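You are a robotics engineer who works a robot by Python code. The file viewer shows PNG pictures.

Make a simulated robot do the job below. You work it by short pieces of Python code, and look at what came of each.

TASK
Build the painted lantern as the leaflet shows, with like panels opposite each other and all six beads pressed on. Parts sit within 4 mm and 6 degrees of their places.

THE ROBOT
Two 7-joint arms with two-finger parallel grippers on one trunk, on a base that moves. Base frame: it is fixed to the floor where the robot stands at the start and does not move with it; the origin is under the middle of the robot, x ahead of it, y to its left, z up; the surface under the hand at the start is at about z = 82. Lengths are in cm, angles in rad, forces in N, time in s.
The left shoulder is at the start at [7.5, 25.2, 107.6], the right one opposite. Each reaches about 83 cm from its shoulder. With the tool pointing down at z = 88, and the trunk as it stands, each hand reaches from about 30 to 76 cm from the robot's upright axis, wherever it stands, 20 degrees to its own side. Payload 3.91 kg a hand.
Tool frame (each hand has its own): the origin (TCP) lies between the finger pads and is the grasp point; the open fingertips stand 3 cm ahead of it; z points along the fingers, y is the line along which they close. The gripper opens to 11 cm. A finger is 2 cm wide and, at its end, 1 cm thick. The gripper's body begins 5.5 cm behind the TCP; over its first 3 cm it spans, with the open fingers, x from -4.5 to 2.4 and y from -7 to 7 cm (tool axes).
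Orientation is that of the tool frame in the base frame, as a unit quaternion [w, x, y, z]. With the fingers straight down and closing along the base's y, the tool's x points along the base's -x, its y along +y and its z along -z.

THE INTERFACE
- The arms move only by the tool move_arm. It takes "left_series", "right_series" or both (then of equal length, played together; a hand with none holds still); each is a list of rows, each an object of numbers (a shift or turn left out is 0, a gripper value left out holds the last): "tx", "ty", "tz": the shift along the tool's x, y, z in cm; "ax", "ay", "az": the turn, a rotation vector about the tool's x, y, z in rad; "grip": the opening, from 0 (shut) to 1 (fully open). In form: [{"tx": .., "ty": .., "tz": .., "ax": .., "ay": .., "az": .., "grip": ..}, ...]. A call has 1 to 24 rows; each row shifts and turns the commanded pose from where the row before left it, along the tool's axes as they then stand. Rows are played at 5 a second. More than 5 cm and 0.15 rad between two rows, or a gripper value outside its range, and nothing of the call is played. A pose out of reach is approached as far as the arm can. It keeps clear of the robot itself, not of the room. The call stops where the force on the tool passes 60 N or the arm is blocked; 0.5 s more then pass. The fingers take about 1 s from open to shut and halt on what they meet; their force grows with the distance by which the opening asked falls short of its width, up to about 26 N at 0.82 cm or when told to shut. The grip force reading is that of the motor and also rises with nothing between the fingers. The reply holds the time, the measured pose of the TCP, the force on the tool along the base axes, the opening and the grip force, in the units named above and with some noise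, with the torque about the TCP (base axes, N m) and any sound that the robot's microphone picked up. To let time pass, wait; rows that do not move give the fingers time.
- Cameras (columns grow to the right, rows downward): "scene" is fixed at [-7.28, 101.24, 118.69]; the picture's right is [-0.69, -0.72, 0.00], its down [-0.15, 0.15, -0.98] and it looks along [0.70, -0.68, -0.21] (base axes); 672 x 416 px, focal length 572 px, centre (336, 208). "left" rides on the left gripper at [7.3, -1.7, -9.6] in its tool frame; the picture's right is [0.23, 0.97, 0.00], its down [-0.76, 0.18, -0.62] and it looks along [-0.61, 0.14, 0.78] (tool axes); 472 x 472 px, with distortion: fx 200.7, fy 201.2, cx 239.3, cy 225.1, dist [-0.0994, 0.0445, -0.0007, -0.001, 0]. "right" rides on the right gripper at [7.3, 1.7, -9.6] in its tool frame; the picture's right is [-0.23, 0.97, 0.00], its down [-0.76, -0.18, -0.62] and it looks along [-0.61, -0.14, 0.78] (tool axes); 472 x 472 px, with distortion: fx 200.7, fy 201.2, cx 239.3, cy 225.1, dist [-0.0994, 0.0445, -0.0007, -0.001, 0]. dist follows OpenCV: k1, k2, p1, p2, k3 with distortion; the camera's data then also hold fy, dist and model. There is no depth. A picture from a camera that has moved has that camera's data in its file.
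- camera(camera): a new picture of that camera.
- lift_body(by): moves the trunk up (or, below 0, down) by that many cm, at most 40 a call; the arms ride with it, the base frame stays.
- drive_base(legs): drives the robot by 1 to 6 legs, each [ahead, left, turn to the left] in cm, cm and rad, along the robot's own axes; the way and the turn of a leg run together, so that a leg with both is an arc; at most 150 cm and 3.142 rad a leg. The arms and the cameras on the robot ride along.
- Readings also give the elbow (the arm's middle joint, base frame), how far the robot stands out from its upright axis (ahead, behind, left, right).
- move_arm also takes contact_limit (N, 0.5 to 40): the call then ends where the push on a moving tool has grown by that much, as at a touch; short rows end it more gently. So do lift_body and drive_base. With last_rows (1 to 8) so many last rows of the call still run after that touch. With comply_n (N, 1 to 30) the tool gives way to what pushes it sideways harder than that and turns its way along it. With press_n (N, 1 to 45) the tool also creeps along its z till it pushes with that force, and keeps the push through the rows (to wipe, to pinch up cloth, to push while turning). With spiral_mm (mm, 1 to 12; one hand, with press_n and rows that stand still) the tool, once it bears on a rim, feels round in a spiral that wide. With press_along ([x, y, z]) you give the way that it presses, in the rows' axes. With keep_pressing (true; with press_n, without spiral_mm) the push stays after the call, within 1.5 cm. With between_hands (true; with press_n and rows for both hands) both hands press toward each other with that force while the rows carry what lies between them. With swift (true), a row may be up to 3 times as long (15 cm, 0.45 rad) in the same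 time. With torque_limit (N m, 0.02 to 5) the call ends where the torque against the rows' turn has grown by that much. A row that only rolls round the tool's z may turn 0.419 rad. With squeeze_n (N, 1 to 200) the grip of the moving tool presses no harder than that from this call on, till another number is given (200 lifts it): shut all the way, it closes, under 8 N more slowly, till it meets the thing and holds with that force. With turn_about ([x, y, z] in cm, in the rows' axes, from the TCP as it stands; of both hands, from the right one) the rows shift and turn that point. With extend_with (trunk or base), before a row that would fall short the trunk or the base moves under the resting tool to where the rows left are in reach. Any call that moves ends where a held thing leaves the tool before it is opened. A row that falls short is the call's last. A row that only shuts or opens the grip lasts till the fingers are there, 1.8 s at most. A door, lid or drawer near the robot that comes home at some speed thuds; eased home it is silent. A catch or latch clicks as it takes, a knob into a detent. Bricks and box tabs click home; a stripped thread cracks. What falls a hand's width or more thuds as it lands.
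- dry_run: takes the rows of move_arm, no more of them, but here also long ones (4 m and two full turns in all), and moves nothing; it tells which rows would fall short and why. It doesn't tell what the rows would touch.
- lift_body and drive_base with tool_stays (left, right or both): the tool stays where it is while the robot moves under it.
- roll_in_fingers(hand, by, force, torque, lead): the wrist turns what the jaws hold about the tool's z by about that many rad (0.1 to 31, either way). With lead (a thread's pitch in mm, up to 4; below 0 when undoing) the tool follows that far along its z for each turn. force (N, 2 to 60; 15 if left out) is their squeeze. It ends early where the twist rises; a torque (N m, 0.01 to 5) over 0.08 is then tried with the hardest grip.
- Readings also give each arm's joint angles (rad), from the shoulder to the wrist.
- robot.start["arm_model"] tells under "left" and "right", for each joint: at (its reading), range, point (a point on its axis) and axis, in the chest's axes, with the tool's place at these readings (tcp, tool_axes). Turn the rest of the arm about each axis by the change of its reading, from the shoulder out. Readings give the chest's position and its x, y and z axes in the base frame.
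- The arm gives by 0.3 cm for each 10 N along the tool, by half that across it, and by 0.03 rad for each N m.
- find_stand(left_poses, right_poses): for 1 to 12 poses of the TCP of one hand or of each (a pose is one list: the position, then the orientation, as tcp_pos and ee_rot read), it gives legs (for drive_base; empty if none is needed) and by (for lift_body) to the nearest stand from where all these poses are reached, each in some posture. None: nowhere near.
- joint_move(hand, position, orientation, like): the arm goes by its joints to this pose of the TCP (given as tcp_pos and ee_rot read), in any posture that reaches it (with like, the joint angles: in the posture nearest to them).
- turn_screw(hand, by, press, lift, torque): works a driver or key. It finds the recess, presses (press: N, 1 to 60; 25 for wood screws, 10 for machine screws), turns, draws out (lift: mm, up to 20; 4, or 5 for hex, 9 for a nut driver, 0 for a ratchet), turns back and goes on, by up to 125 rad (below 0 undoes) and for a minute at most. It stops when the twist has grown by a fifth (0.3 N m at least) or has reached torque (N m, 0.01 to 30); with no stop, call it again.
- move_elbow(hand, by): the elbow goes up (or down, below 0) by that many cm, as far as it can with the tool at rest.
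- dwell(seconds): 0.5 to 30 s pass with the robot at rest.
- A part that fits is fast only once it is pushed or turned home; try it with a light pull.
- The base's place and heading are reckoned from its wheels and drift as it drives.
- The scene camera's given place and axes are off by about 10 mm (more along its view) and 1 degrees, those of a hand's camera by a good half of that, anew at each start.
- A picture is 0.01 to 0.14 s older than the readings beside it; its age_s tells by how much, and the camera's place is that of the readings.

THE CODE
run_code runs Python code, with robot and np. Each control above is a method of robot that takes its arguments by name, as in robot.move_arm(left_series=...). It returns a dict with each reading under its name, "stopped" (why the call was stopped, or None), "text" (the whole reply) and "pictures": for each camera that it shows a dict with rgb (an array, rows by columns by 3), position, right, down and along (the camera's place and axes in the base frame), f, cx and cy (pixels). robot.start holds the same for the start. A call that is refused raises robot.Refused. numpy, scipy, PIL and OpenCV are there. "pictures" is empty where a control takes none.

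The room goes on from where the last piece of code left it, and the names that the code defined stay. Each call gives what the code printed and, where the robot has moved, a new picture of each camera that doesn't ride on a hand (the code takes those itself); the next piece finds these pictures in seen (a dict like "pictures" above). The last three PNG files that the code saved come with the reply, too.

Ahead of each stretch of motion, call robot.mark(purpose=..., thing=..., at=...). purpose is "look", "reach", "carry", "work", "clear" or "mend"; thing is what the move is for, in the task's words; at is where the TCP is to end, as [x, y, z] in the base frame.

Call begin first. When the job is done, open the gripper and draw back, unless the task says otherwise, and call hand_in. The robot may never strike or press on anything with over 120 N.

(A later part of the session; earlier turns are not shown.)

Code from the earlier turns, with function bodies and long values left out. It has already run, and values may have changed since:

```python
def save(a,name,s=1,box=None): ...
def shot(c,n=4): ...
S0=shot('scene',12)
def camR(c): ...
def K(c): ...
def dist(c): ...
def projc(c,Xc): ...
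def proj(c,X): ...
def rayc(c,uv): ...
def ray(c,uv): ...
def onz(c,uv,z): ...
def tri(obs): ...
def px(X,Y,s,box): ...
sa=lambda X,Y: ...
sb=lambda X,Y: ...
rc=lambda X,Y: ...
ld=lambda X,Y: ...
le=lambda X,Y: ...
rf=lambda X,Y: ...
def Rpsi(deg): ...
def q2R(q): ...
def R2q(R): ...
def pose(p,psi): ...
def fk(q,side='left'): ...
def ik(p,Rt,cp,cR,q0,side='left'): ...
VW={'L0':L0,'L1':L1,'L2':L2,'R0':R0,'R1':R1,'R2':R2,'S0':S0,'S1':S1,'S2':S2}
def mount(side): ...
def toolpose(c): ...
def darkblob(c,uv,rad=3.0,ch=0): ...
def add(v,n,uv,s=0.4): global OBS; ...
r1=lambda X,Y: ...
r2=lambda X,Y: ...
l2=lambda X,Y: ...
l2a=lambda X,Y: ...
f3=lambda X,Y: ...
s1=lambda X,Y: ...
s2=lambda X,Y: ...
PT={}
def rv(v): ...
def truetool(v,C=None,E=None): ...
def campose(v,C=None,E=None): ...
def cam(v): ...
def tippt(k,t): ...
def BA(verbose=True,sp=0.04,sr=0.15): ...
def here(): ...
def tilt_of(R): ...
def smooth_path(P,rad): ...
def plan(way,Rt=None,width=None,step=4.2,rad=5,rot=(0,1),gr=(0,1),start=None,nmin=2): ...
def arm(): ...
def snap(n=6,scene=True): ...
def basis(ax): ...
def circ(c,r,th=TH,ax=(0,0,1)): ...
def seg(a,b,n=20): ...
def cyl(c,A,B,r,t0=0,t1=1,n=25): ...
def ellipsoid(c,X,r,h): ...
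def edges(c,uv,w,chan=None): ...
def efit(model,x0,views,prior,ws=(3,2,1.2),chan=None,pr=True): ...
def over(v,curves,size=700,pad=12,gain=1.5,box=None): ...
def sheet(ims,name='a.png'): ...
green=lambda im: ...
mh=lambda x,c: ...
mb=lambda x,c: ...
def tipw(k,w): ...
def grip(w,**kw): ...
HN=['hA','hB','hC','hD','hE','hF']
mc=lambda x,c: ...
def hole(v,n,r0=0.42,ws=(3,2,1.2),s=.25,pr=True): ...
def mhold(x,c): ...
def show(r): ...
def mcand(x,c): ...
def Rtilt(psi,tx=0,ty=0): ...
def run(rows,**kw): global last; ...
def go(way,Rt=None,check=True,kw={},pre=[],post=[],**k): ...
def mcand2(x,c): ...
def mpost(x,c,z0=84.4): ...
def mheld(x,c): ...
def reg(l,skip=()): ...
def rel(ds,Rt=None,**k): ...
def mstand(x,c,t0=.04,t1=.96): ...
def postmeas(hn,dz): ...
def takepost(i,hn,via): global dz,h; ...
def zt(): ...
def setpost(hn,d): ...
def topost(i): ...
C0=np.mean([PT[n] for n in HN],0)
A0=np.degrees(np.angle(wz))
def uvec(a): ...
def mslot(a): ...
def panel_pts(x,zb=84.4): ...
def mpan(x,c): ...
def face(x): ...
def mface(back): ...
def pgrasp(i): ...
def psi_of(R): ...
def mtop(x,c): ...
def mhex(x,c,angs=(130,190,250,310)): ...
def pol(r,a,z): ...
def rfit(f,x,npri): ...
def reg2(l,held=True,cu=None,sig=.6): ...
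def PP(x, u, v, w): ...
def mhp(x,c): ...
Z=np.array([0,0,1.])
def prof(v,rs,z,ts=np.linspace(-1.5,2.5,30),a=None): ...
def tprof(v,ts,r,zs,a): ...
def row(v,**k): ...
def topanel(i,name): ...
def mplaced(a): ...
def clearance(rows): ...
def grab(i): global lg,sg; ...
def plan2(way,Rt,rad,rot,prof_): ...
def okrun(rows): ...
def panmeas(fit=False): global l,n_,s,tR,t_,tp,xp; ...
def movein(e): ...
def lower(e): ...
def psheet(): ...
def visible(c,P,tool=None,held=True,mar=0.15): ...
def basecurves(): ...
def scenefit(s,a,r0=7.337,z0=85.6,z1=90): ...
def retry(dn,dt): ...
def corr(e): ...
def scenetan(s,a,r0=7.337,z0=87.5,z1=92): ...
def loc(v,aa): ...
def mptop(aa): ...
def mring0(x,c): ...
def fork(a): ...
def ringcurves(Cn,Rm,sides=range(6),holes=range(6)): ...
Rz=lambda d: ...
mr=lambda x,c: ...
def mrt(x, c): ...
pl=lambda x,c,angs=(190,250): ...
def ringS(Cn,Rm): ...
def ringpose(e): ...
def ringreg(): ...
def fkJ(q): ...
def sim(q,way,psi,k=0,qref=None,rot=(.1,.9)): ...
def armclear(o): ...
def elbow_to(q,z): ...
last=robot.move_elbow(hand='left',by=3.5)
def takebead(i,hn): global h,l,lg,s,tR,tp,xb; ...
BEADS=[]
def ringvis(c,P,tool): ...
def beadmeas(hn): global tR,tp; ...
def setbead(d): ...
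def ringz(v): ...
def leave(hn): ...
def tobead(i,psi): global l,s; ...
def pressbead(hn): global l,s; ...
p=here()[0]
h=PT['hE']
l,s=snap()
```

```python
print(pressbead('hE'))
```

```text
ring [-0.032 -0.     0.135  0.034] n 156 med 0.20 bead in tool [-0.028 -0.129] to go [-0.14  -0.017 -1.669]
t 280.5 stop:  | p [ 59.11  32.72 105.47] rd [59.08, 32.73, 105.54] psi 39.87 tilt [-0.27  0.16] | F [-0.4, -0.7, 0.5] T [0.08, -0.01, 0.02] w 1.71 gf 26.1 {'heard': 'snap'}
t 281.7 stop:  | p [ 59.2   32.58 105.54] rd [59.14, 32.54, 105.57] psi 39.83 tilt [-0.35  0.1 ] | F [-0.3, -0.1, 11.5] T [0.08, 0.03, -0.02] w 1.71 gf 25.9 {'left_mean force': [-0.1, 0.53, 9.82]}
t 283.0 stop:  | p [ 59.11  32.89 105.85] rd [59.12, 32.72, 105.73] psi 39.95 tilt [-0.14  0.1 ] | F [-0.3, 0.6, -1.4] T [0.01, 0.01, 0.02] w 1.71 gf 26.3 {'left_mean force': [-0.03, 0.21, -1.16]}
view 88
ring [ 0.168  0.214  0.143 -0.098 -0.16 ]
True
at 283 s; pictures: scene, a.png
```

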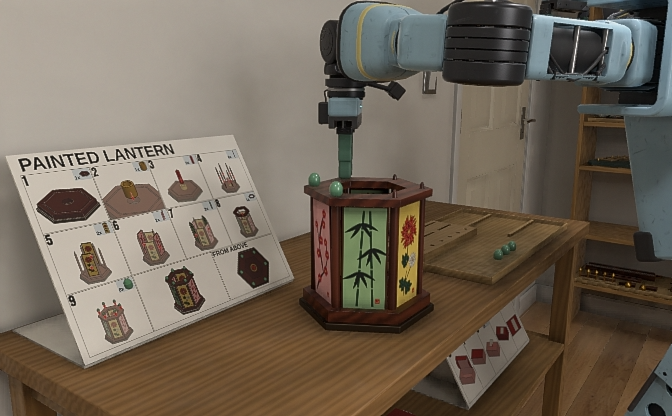

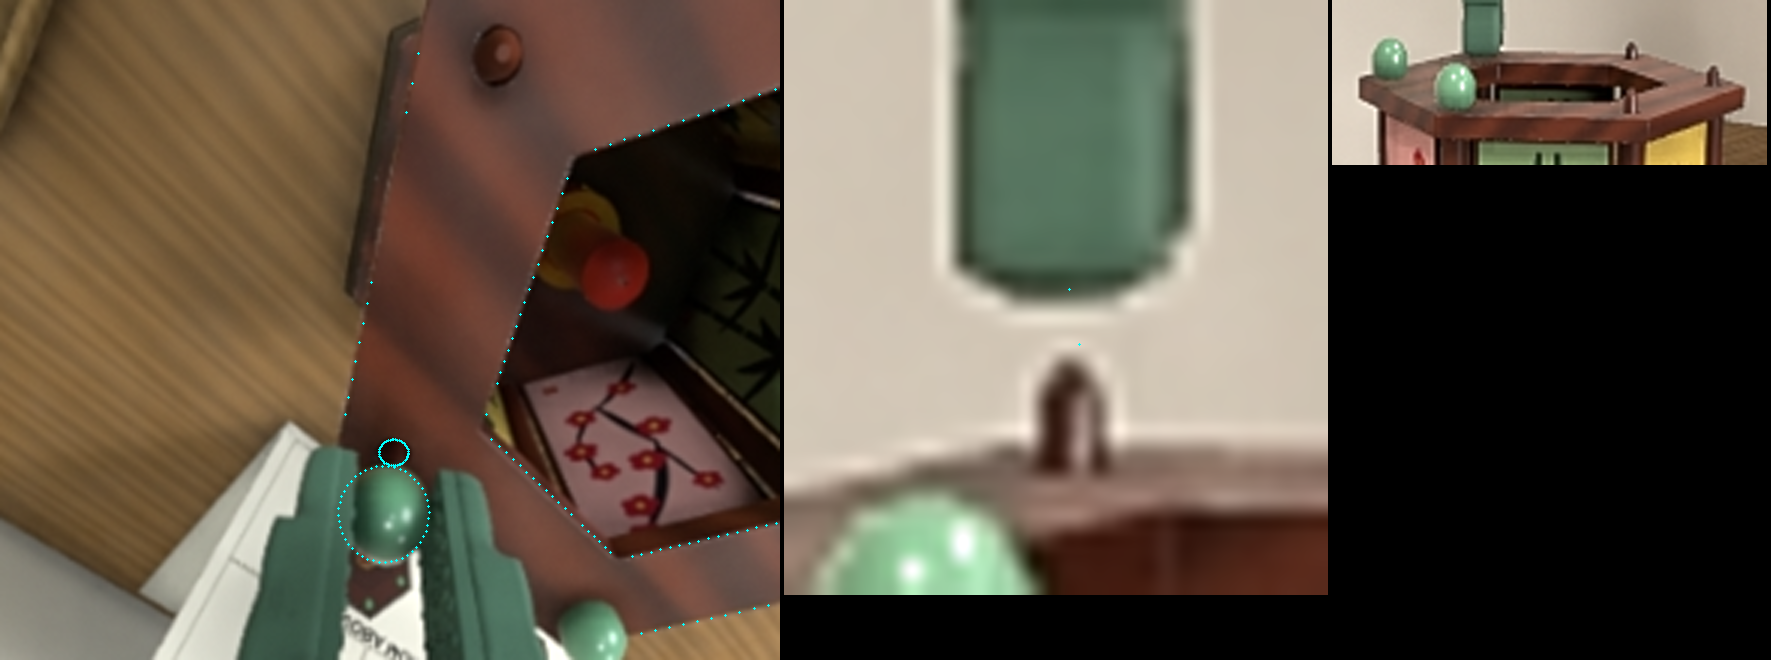

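```python
def armclear(o):
    m=99
    for P in o:
        for A_,B_,r_ in((P[1],P[3],5.5),(P[3],P[3],7.3),(P[3],P[4],6.5),(P[4],P[5],6.5)):
            Q=seg(A_,B_,10); d=np.hypot(np.maximum(np.linalg.norm(Q[:,:2]-C0[:2],axis=1)-10.1,0),np.maximum(Q[:,2]-102.2,0))-r_; m=min(m,d.min())
            for n in HN: m=min(m,(np.linalg.norm(Q-np.r_[PT[n][:2],103.3],axis=1)-r_-(1.1 if n in BEADS else 0)).min())
    return round(m,1)
def tobead(i,psi):
    global l,s
    p=here()[0]; b=PT['b%d'%i]
    way=[[p[0],p[1],109],[55.5,18,109],[max(b[0]+1,51.5),b[1]+.5,96.5],[b[0],b[1],91.5],[b[0],b[1],88.8]]
    q,o=sim(last['left_joint angles'],way+[[b[0],b[1],85.8]],psi); print('armclear',armclear(o)); assert armclear(o)>2
    robot.mark(purpose="reach",thing="bead",at=[float(b[0]),float(b[1]),85.8])
    go(way,psi,rot=(.15,.85),rad=[1.4,6,4,2]); arm()
    l,s=snap()
leave('hE')
tobead(3,65)
takebead(3,'hB')
print(pressbead('hB'))
for i in(4,5):
    b=PT['b%d'%i]; q,o=sim(last['left_joint angles'],[[*h[:2],109],[55.5,18,109],[51.5,b[1]+.5,96.5],[b[0],b[1],91.5],[b[0],b[1],85.8]],75); print(i,q.round(2),o[-1,3],armclear(o))
```

```text
t 284.1 stop:  | p [ 59.17  32.74 105.53] rd [59.28, 32.75, 105.69] psi 39.82 tilt [-0.16  0.2 ] | F [0.6, -0.8, 0.1] T [0.01, -0.01, 0.02] w 3.14 gf 0.1 {'left_mean force': [0.23, 0.01, 0.31]}
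armclear 3.4
t 287.5 stop:  | p [49.18 -3.25 88.78] rd [49.2, -3.24, 88.84] psi 64.61 tilt [ 0.03 -0.06] | F [0.0, -1.4, 0.0] T [-0.01, 0.01, 0.02] w 3.14 gf 0.1 {}
q [1.471, 0.983, -1.733, 2.344, -2.047, 1.391, -0.333] elbow [49.79, 27.13, 114.75] chest [16.05, -17.39, 123.08]
view 89
fit [49.381 -3.063 83.563  0.92   1.201] medres 0.20 ok 0.98
t 288.6 stop:  | p [49.13 -2.98 85.78] rd [49.33, -3.03, 85.92] psi 64.52 tilt [ 0.05 -0.07] | F [-0.4, 0.3, 0.7] T [0.0, 0.04, 0.0] w 3.14 gf 0.0 {}
t 289.2 stop:  | p [49.33 -2.97 85.9 ] rd [49.34, -3.02, 85.92] psi 65.05 tilt [-0.08 -0.01] | F [0.4, -0.2, -0.8] T [-0.01, -0.02, 0.01] w 1.79 gf 26.0 {'left_mean force': [-0.17, 0.3, 0.05]}
view 90
armclear 3.4 [ 1.91  2.27 -1.48  2.09 -1.54  1.72 -2.37]
t 293.0 stop:  | p [ 43.49  38.41 107.19] rd [43.55, 38.39, 107.38] psi 39.89 tilt [0.29 0.09] | F [1.0, 1.0, -1.3] T [0.01, 0.0, 0.0] w 1.79 gf 26.1 {}
q [1.841, 2.272, -1.449, 2.087, -1.51, 1.682, -2.368] elbow [12.85, 38.06, 123.02] chest [16.34, -17.38, 123.12]
view 91
ring [-0.031 -0.065  0.015 -0.077] n 138 med 0.17 bead in tool [ 0.036 -0.034] to go [-0.23   0.042 -1.753]
t 295.1 stop: stopped in row 6 (left hand): the force on the tool changed by as much as was asked; the commanded pose now lies on the row's line, as far along as the tool got | p [ 43.22  38.5  105.62] rd [43.29, 38.53, 105.77] psi 39.93 tilt [0.13 0.1 ] | F [-0.3, 0.1, 0.8] T [0.0, -0.04, 0.04] w 1.79 gf 26.4 {'heard': 'snap'}
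t 296.2 stop:  | p [ 43.2   38.53 105.59] rd [43.27, 38.49, 105.76] psi 39.85 tilt [ 0.16 -0.04] | F [-1.0, 0.7, 12.8] T [0.02, -0.01, -0.03] w 1.79 gf 25.8 {'left_mean force': [0.0, 0.28, 11.08]}
t 297.5 stop:  | p [ 43.19  38.49 106.05] rd [43.22, 38.5, 106.04] psi 39.91 tilt [0.22 0.12] | F [-0.8, -0.4, -1.2] T [0.01, -0.02, -0.03] w 1.79 gf 25.7 {'left_mean force': [-0.01, -0.16, -1.18]}
view 92
ring [-0.015  0.147  0.046 -0.108 -0.124]
True
4 [ 1.38  0.83 -1.69  2.21 -2.1   1.4  -0.13] [ 51.367  22.682 111.559] 2.2
5 [ 1.4   0.71 -1.69  2.13 -2.07  1.42 -0.1 ] [ 52.974  19.089 110.958] 3.6
at 298 s; pictures: scene, a.png
```

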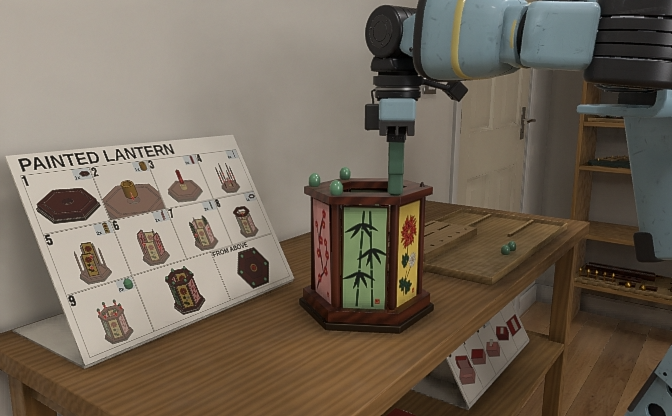

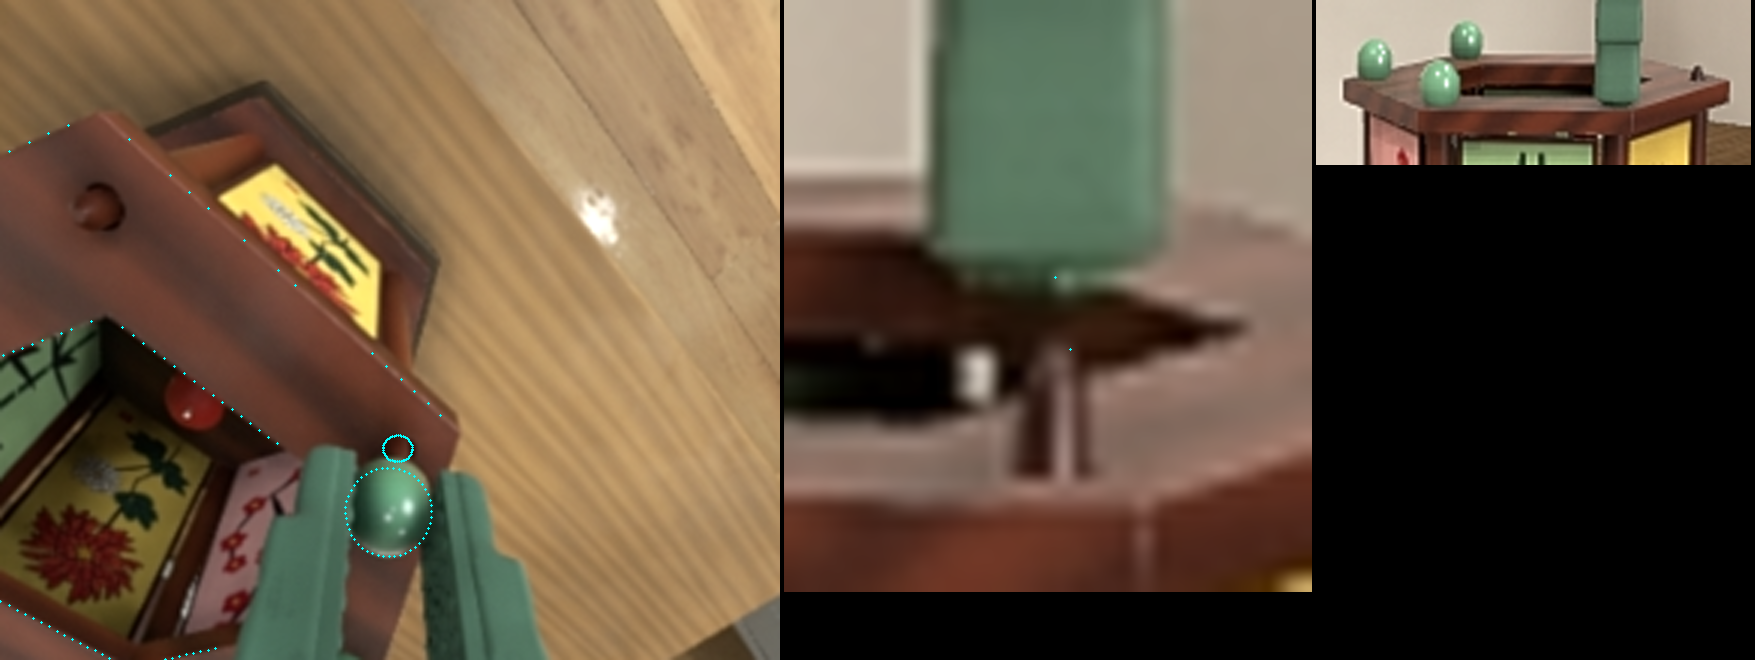

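```python
P=fkJ([1.471,0.983,-1.733,2.344,-2.047,1.391,-0.333])[2]; c=cam('S89')
sheet([over('S89',[ellipsoid(c,P[3],7.3,7.3),ellipsoid(c,P[4],6.5,6.5),P[3]],800,pad=40)])
```

```text
at 298 s; pictures: a.png
```

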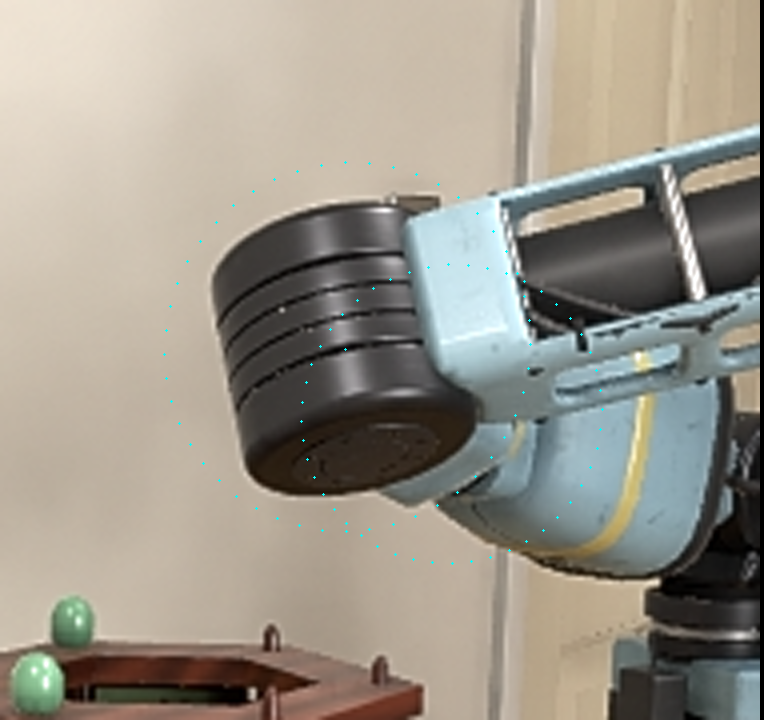

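```python
leave('hB')
tobead(4,75)
takebead(4,'hA')
print(pressbead('hA'))
b=PT['b5']; q,o=sim(last['left_joint angles'],[[*h[:2],109],[55.5,18,109],[51.5,b[1]+.5,96.5],[b[0],b[1],91.5],[b[0],b[1],85.8]],40); print(q.round(2),o[-1,3],armclear(o))
```

```text
t 298.4 stop:  | p [ 43.16  38.55 105.84] rd [43.28, 38.61, 105.88] psi 39.88 tilt [0.26 0.11] | F [-0.2, 0.0, -0.3] T [0.03, 0.0, -0.02] w 3.1 gf 0.1 {'left_mean force': [-0.07, -0.07, -0.02]}
armclear 2.2
t 302.4 stop:  | p [49.8  -7.45 88.84] rd [49.89, -7.53, 88.89] psi 74.60 tilt [-0.04  0.2 ] | F [0.0, -0.1, 0.0] T [0.01, 0.03, 0.01] w 3.1 gf 0.0 {}
q [1.44, 0.846, -1.656, 2.278, -2.028, 1.452, -0.113] elbow [51.86, 23.01, 112.8] chest [16.23, -17.46, 123.0]
view 93
fit [50.108 -7.46  83.563  0.935  1.159] medres 0.18 ok 0.96
t 303.6 stop:  | p [50.28 -7.51 85.83] rd [50.17, -7.48, 85.96] psi 74.47 tilt [-0.04  0.24] | F [0.4, 0.0, -0.5] T [-0.01, -0.01, 0.0] w 3.1 gf 0.0 {}
t 304.2 stop:  | p [50.27 -7.48 85.81] rd [50.16, -7.46, 85.94] psi 74.47 tilt [-0.03  0.24] | F [0.0, -0.2, 0.3] T [-0.02, 0.0, 0.01] w 1.73 gf 25.6 {'left_mean force': [-0.14, 0.13, -0.1]}
view 94
armclear 2.3 [ 1.84  2.19 -1.44  2.31 -1.48  1.67 -2.06]
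t 307.9 stop:  | p [ 44.63  30.22 107.23] rd [44.83, 30.23, 107.37] psi 39.67 tilt [0.18 0.19] | F [-0.7, -0.1, -0.5] T [-0.01, 0.01, 0.02] w 1.72 gf 26.0 {}
q [1.85, 2.196, -1.442, 2.307, -1.477, 1.679, -2.075] elbow [15.1, 38.88, 122.51] chest [16.16, -17.37, 123.1]
view 95
ring [-0.232 -0.029  0.167  0.061] n 70 med 0.19 bead in tool [ 0.078 -0.071] to go [-0.079 -0.055 -1.64 ]
t 309.4 stop:  | p [ 44.73  30.17 105.7 ] rd [44.7, 30.09, 105.63] psi 39.61 tilt [0.17 0.21] | F [-0.1, 0.2, 1.7] T [0.01, -0.01, -0.01] w 1.72 gf 26.2 {}
t 310.6 stop:  | p [ 44.83  30.18 105.52] rd [44.77, 30.05, 105.6] psi 39.72 tilt [0.1  0.17] | F [-0.4, -0.3, 13.5] T [0.03, 0.06, 0.0] w 1.72 gf 26.0 {'left_mean force': [-0.39, 0.39, 9.12], 'heard': 'snap'}
t 311.9 stop:  | p [ 44.78  30.13 105.94] rd [44.81, 30.13, 106.01] psi 39.51 tilt [0.18 0.22] | F [0.0, -0.4, -2.1] T [0.01, 0.03, 0.01] w 1.72 gf 26.0 {'left_mean force': [-0.01, 0.55, -1.16]}
view 96
ring [ 0.087 -0.337  0.03  -0.105 -0.134]
True
[ 1.41  0.71 -1.7   2.13 -2.07  1.41 -0.7 ] [ 53.085  19.035 111.174] 3.8
at 312 s; pictures: scene, a.png
```

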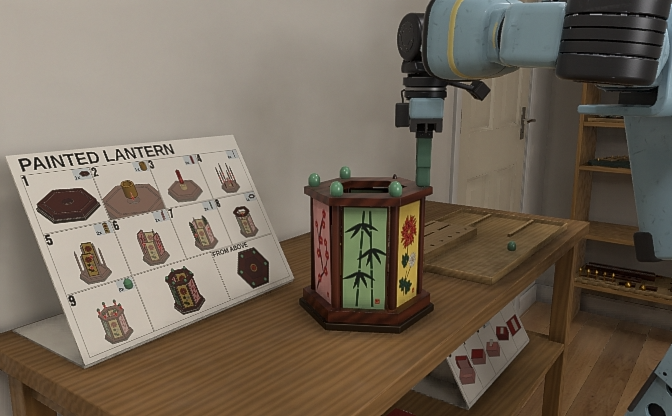

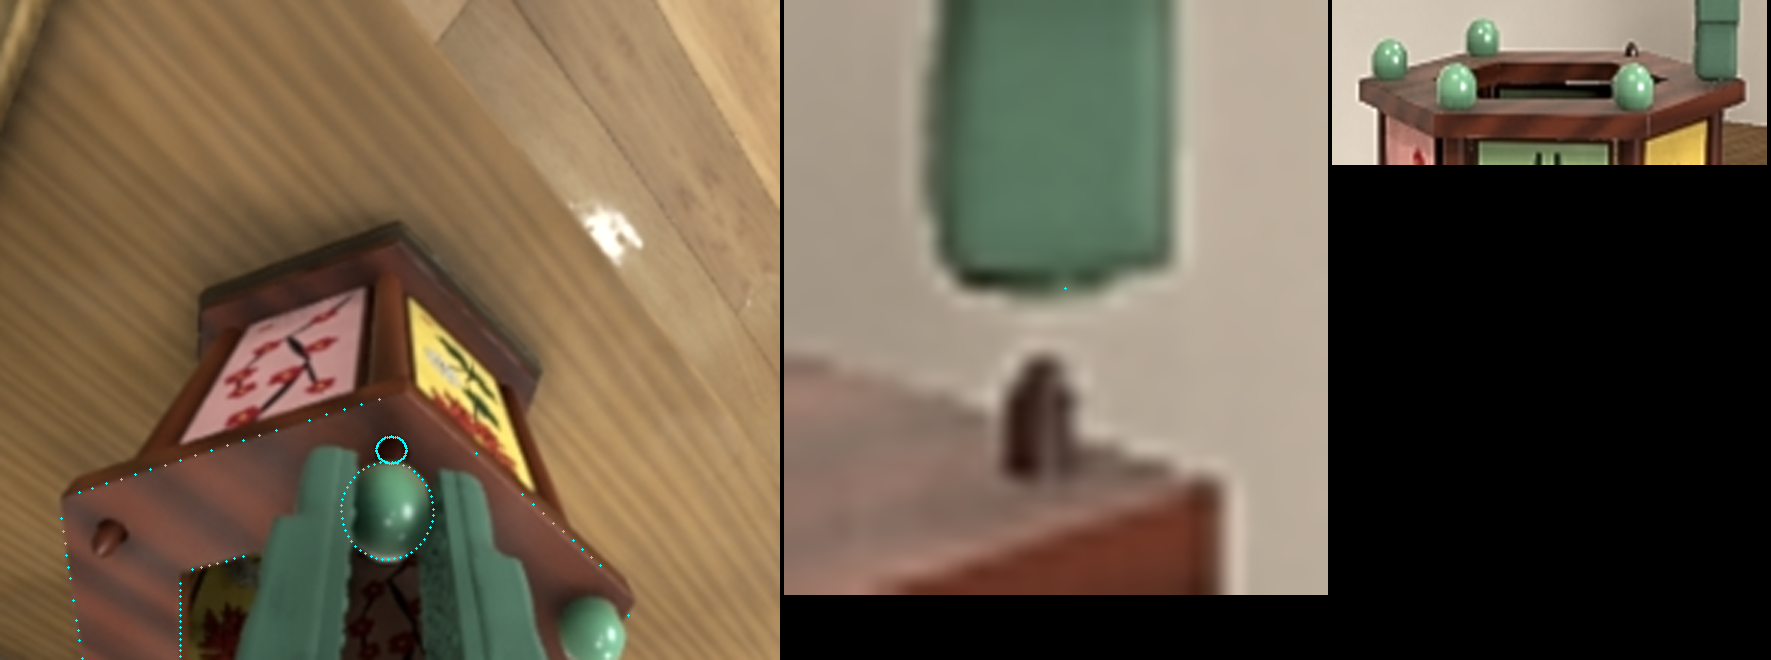

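```python
leave('hA')
tobead(5,40)
takebead(5,'hF')
print(pressbead('hF'))
```

```text
t 313.0 stop:  | p [ 44.75  30.17 105.76] rd [44.68, 30.15, 105.89] psi 39.64 tilt [0.14 0.25] | F [-1.1, 0.1, -0.5] T [-0.05, -0.01, -0.01] w 3.14 gf 0.0 {'left_mean force': [-0.17, -0.25, 0.03]}
armclear 3.8
t 316.8 stop:  | p [ 50.28 -11.22  88.76] rd [50.35, -11.08, 88.88] psi 39.58 tilt [0.22 0.22] | F [0.5, 0.2, 0.4] T [-0.01, 0.01, 0.01] w 3.14 gf 0.0 {}
q [1.447, 0.723, -1.653, 2.19, -2.005, 1.466, -0.689] elbow [53.25, 19.37, 112.42] chest [16.21, -17.18, 123.15]
view 97
fit [ 50.588 -11.171  83.564   0.992   0.993] medres 0.15 ok 0.88
t 318.0 stop:  | p [ 50.8  -11.14  85.84] rd [50.77, -11.19, 85.89] psi 39.59 tilt [0.02 0.24] | F [0.3, -0.1, -0.9] T [0.0, -0.03, -0.02] w 3.14 gf 0.0 {}
t 318.6 stop:  | p [ 50.81 -11.16  85.85] rd [50.77, -11.21, 85.9] psi 39.59 tilt [0.01 0.26] | F [0.4, 0.1, -0.2] T [0.0, 0.02, 0.03] w 1.75 gf 25.8 {'left_mean force': [0.19, -0.2, -0.22]}
view 98
armclear 4.0 [ 1.8   1.91 -1.42  2.17 -1.49  1.66 -1.92]
t 321.9 stop:  | p [ 52.65  27.26 107.36] rd [52.75, 27.47, 107.34] psi 39.76 tilt [0.17 0.1 ] | F [-0.7, -0.2, -1.2] T [0.0, -0.02, 0.01] w 1.75 gf 25.7 {}
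q [1.77, 1.915, -1.395, 2.166, -1.484, 1.649, -1.934] elbow [24.83, 40.15, 123.53] chest [16.05, -17.45, 123.09]
view 99
ring [-0.103 -0.126  0.237 -0.002] n 123 med 0.11 bead in tool [ 0.082 -0.094] to go [-0.016 -0.09  -1.699]
t 323.5 stop:  | p [ 52.54  27.24 105.6 ] rd [52.6, 27.18, 105.76] psi 39.57 tilt [0.24 0.21] | F [0.9, 0.0, 3.9] T [0.06, 0.07, -0.02] w 1.75 gf 26.2 {'heard': 'snap'}
t 324.7 stop:  | p [ 52.64  27.34 105.59] rd [52.77, 27.19, 105.56] psi 39.71 tilt [0.08 0.27] | F [-0.6, -0.5, 10.5] T [0.02, 0.08, -0.04] w 1.75 gf 25.9 {'left_mean force': [-0.57, 0.09, 10.48]}
t 326.0 stop:  | p [ 52.65  27.24 105.95] rd [52.83, 27.21, 105.84] psi 39.65 tilt [0.14 0.32] | F [-0.1, 0.1, -2.0] T [0.01, 0.03, 0.0] w 1.75 gf 25.8 {'left_mean force': [-0.41, 0.28, -1.89]}
view 100
ring [ 0.13   0.275  0.262 -0.111 -0.145]
True
at 326 s; pictures: scene, a.png
```

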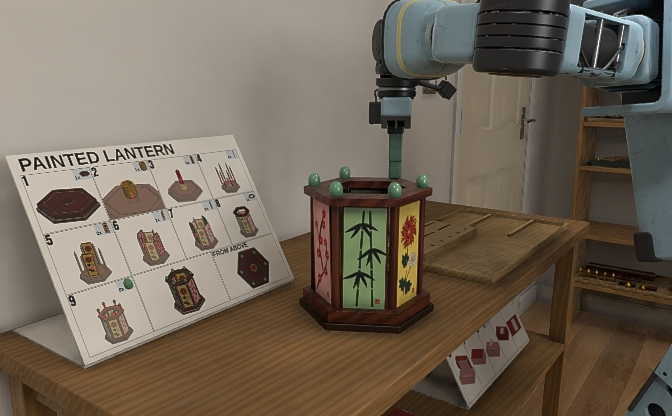

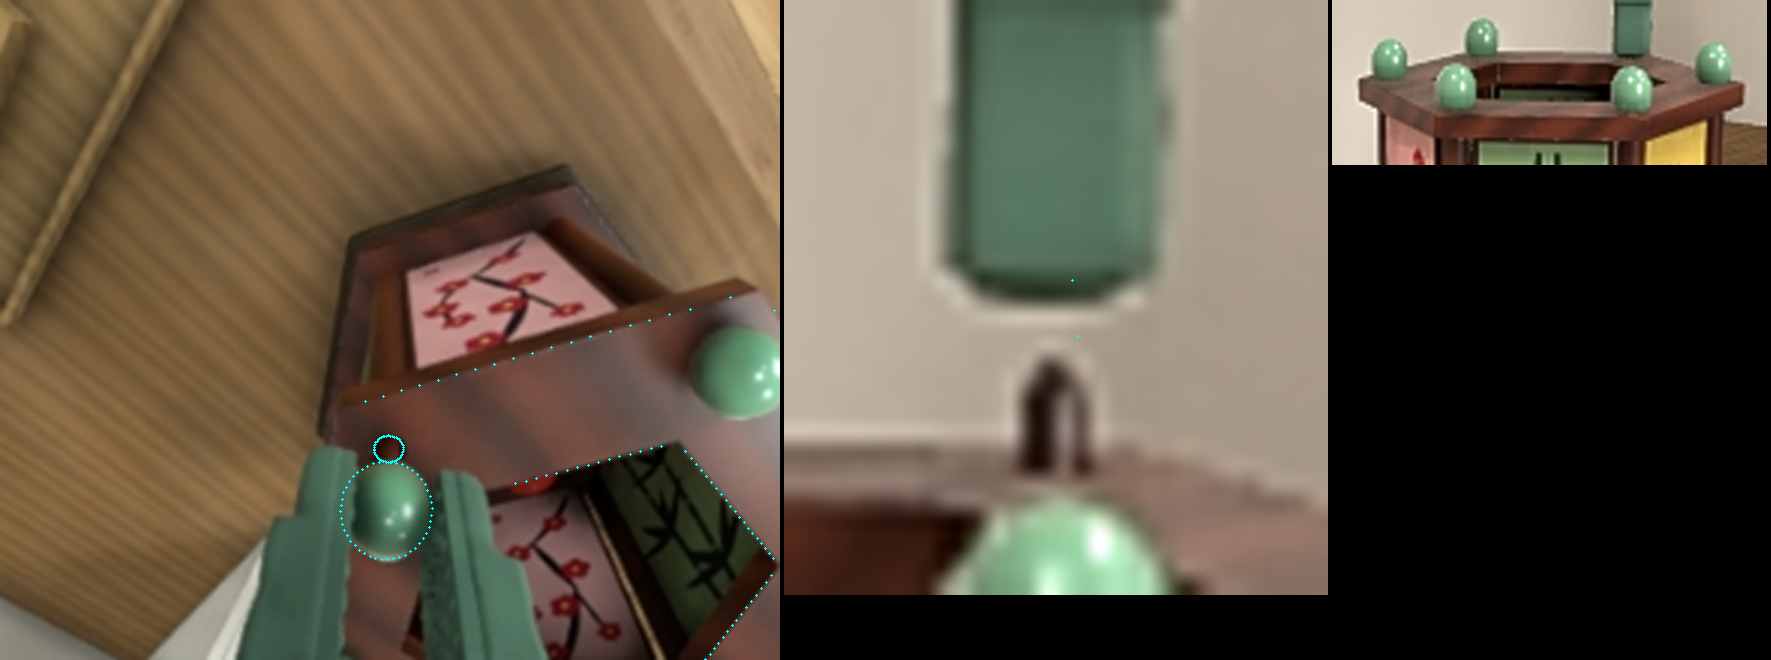

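```python
p=here()[0]
robot.mark(purpose="clear",thing="bead",at=[60,10,113])
run([row(-.35*Z),dict(grip=2.3/11),dict(grip=3.1/11)]); BEADS.append('hF'); assert 'heard' not in last
go([[p[0],p[1],111],[60,10,113]],60,width=11,gr=(.15,.9),rot=(.25,1),rad=2.5); arm()
l,s=snap(10)
print('ring',ringz(s),ringz('S72'))
for aa,x0 in((A0+150,-.1),(A0+30,.45)): efit(mplaced(aa),[x0],[s],[1],ws=(3,1.5))
sheet([over(s,[],1100,box=[285,155,450,340]),over(l,[],700,box=[172,100,472,310])])
df=np.abs(VW[s]['rgb']/VW[s]['rgb'][300:,:280].mean()-S0['rgb']/S0['rgb'][300:,:280].mean()).mean(2); save(np.clip(df*400,0,255),'b.png',2)
```

```text
t 327.1 stop:  | p [ 52.76  27.2  105.57] rd [52.73, 27.37, 105.49] psi 39.57 tilt [0.16 0.33] | F [0.3, -0.3, -0.4] T [0.0, -0.02, -0.02] w 3.05 gf 0.0 {'left_mean force': [-0.07, 0.17, -0.23]}
t 329.4 stop:  | p [ 59.85  10.06 112.92] rd [59.89, 10.01, 112.89] psi 59.76 tilt [0.36 0.24] | F [-0.2, -0.4, -0.2] T [0.01, 0.0, -0.02] w 10.99 gf 0.1 {}
q [1.819, 1.328, -1.236, 2.108, -1.405, 1.841, -1.037] elbow [43.07, 34.1, 123.24] chest [16.19, -17.33, 123.06]
view 101
ring [-0.001  0.001 -0.012 -0.091 -0.152] [-0.001  0.011  0.03  -0.083 -0.15 ]
fit [-0.057] medres 0.11 ok 1.00
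fit [0.544] medres 0.09 ok 0.97
at 329 s; pictures: scene, a.png, b.png
```

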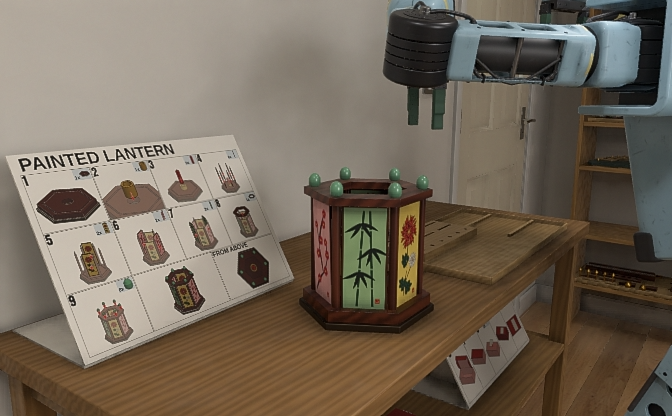

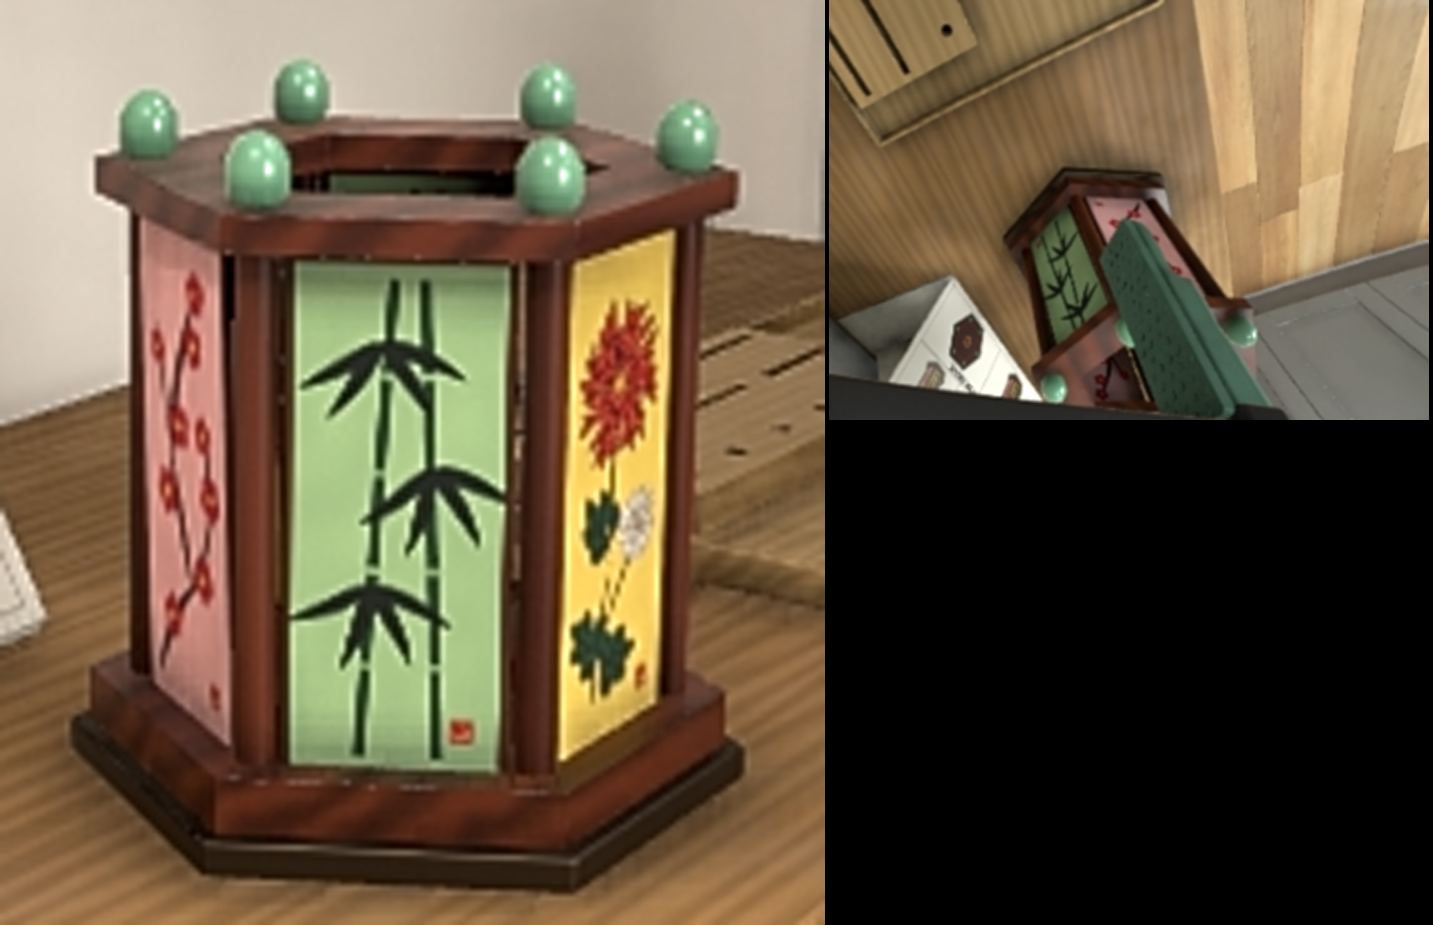

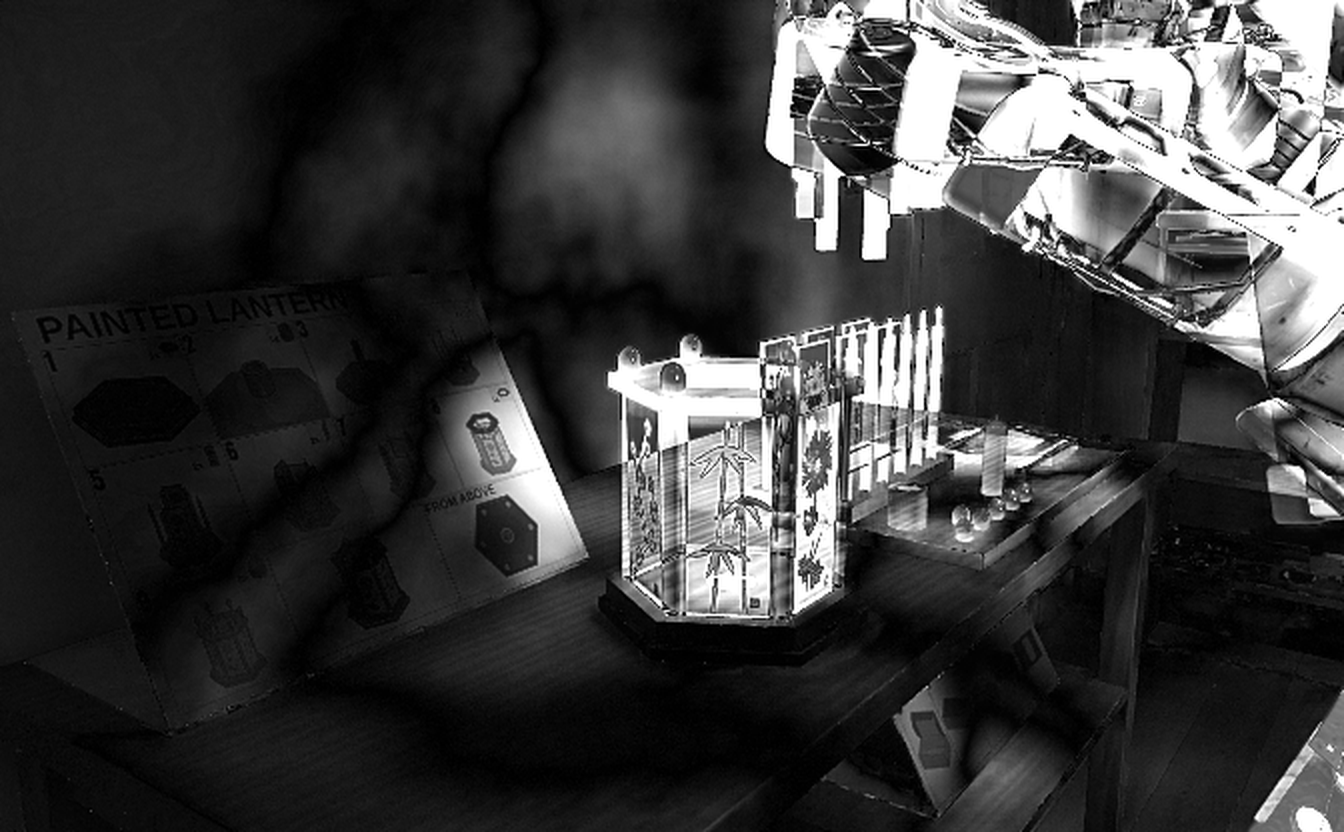

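```python
def side_edges(aa,z0,z1,bs=(1,-1)):
    def m(x,c):
        sg=np.sign((c['position']-pol(7.3,aa,90))@uvec(aa)); t=uvec(aa+90)
        f=lambda z:pol(7.337+sg*.225+x[0]*(z-83.2)/17.5,aa,z)+t*x[1]
        return [seg(f(z0)+b*t*3.17,f(z1)+b*t*3.17,30) for b in bs]
    return m
ims=[]
for v,aa,x0,z1 in(('L101',A0+270,-.6,96),('L91',A0-30,.55,96),('L83',A0-30,.55,96),('L95',A0+210,-.2,97),('L99',A0+90,0,96)):
    y=efit(side_edges(aa,86,z1),[x0,0],[v],[1,.15],ws=(2.5,1.2)); ims.append(over(v,side_edges(aa,86,z1)(y,cam(v)),330,gain=2.2))
sheet(ims)
```

```text
fit [-0.474  0.045] medres 0.06 ok 1.00
fit [-0.21  -0.278] medres 0.07 ok 0.87
fit [-0.022 -0.07 ] medres 0.09 ok 0.90
fit [ 0.067 -0.037] medres 0.07 ok 1.00
fit [0.084 0.115] medres 0.06 ok 0.75
at 329 s; pictures: a.png
```

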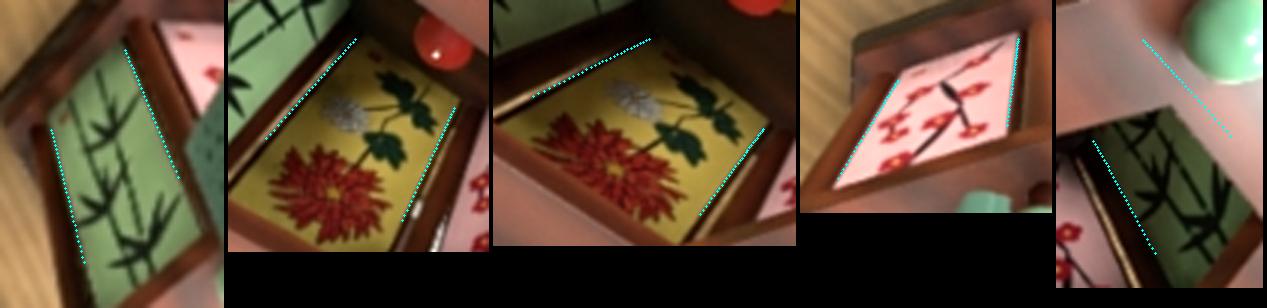

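Request:
hand_in()

```text
Handed in.
```

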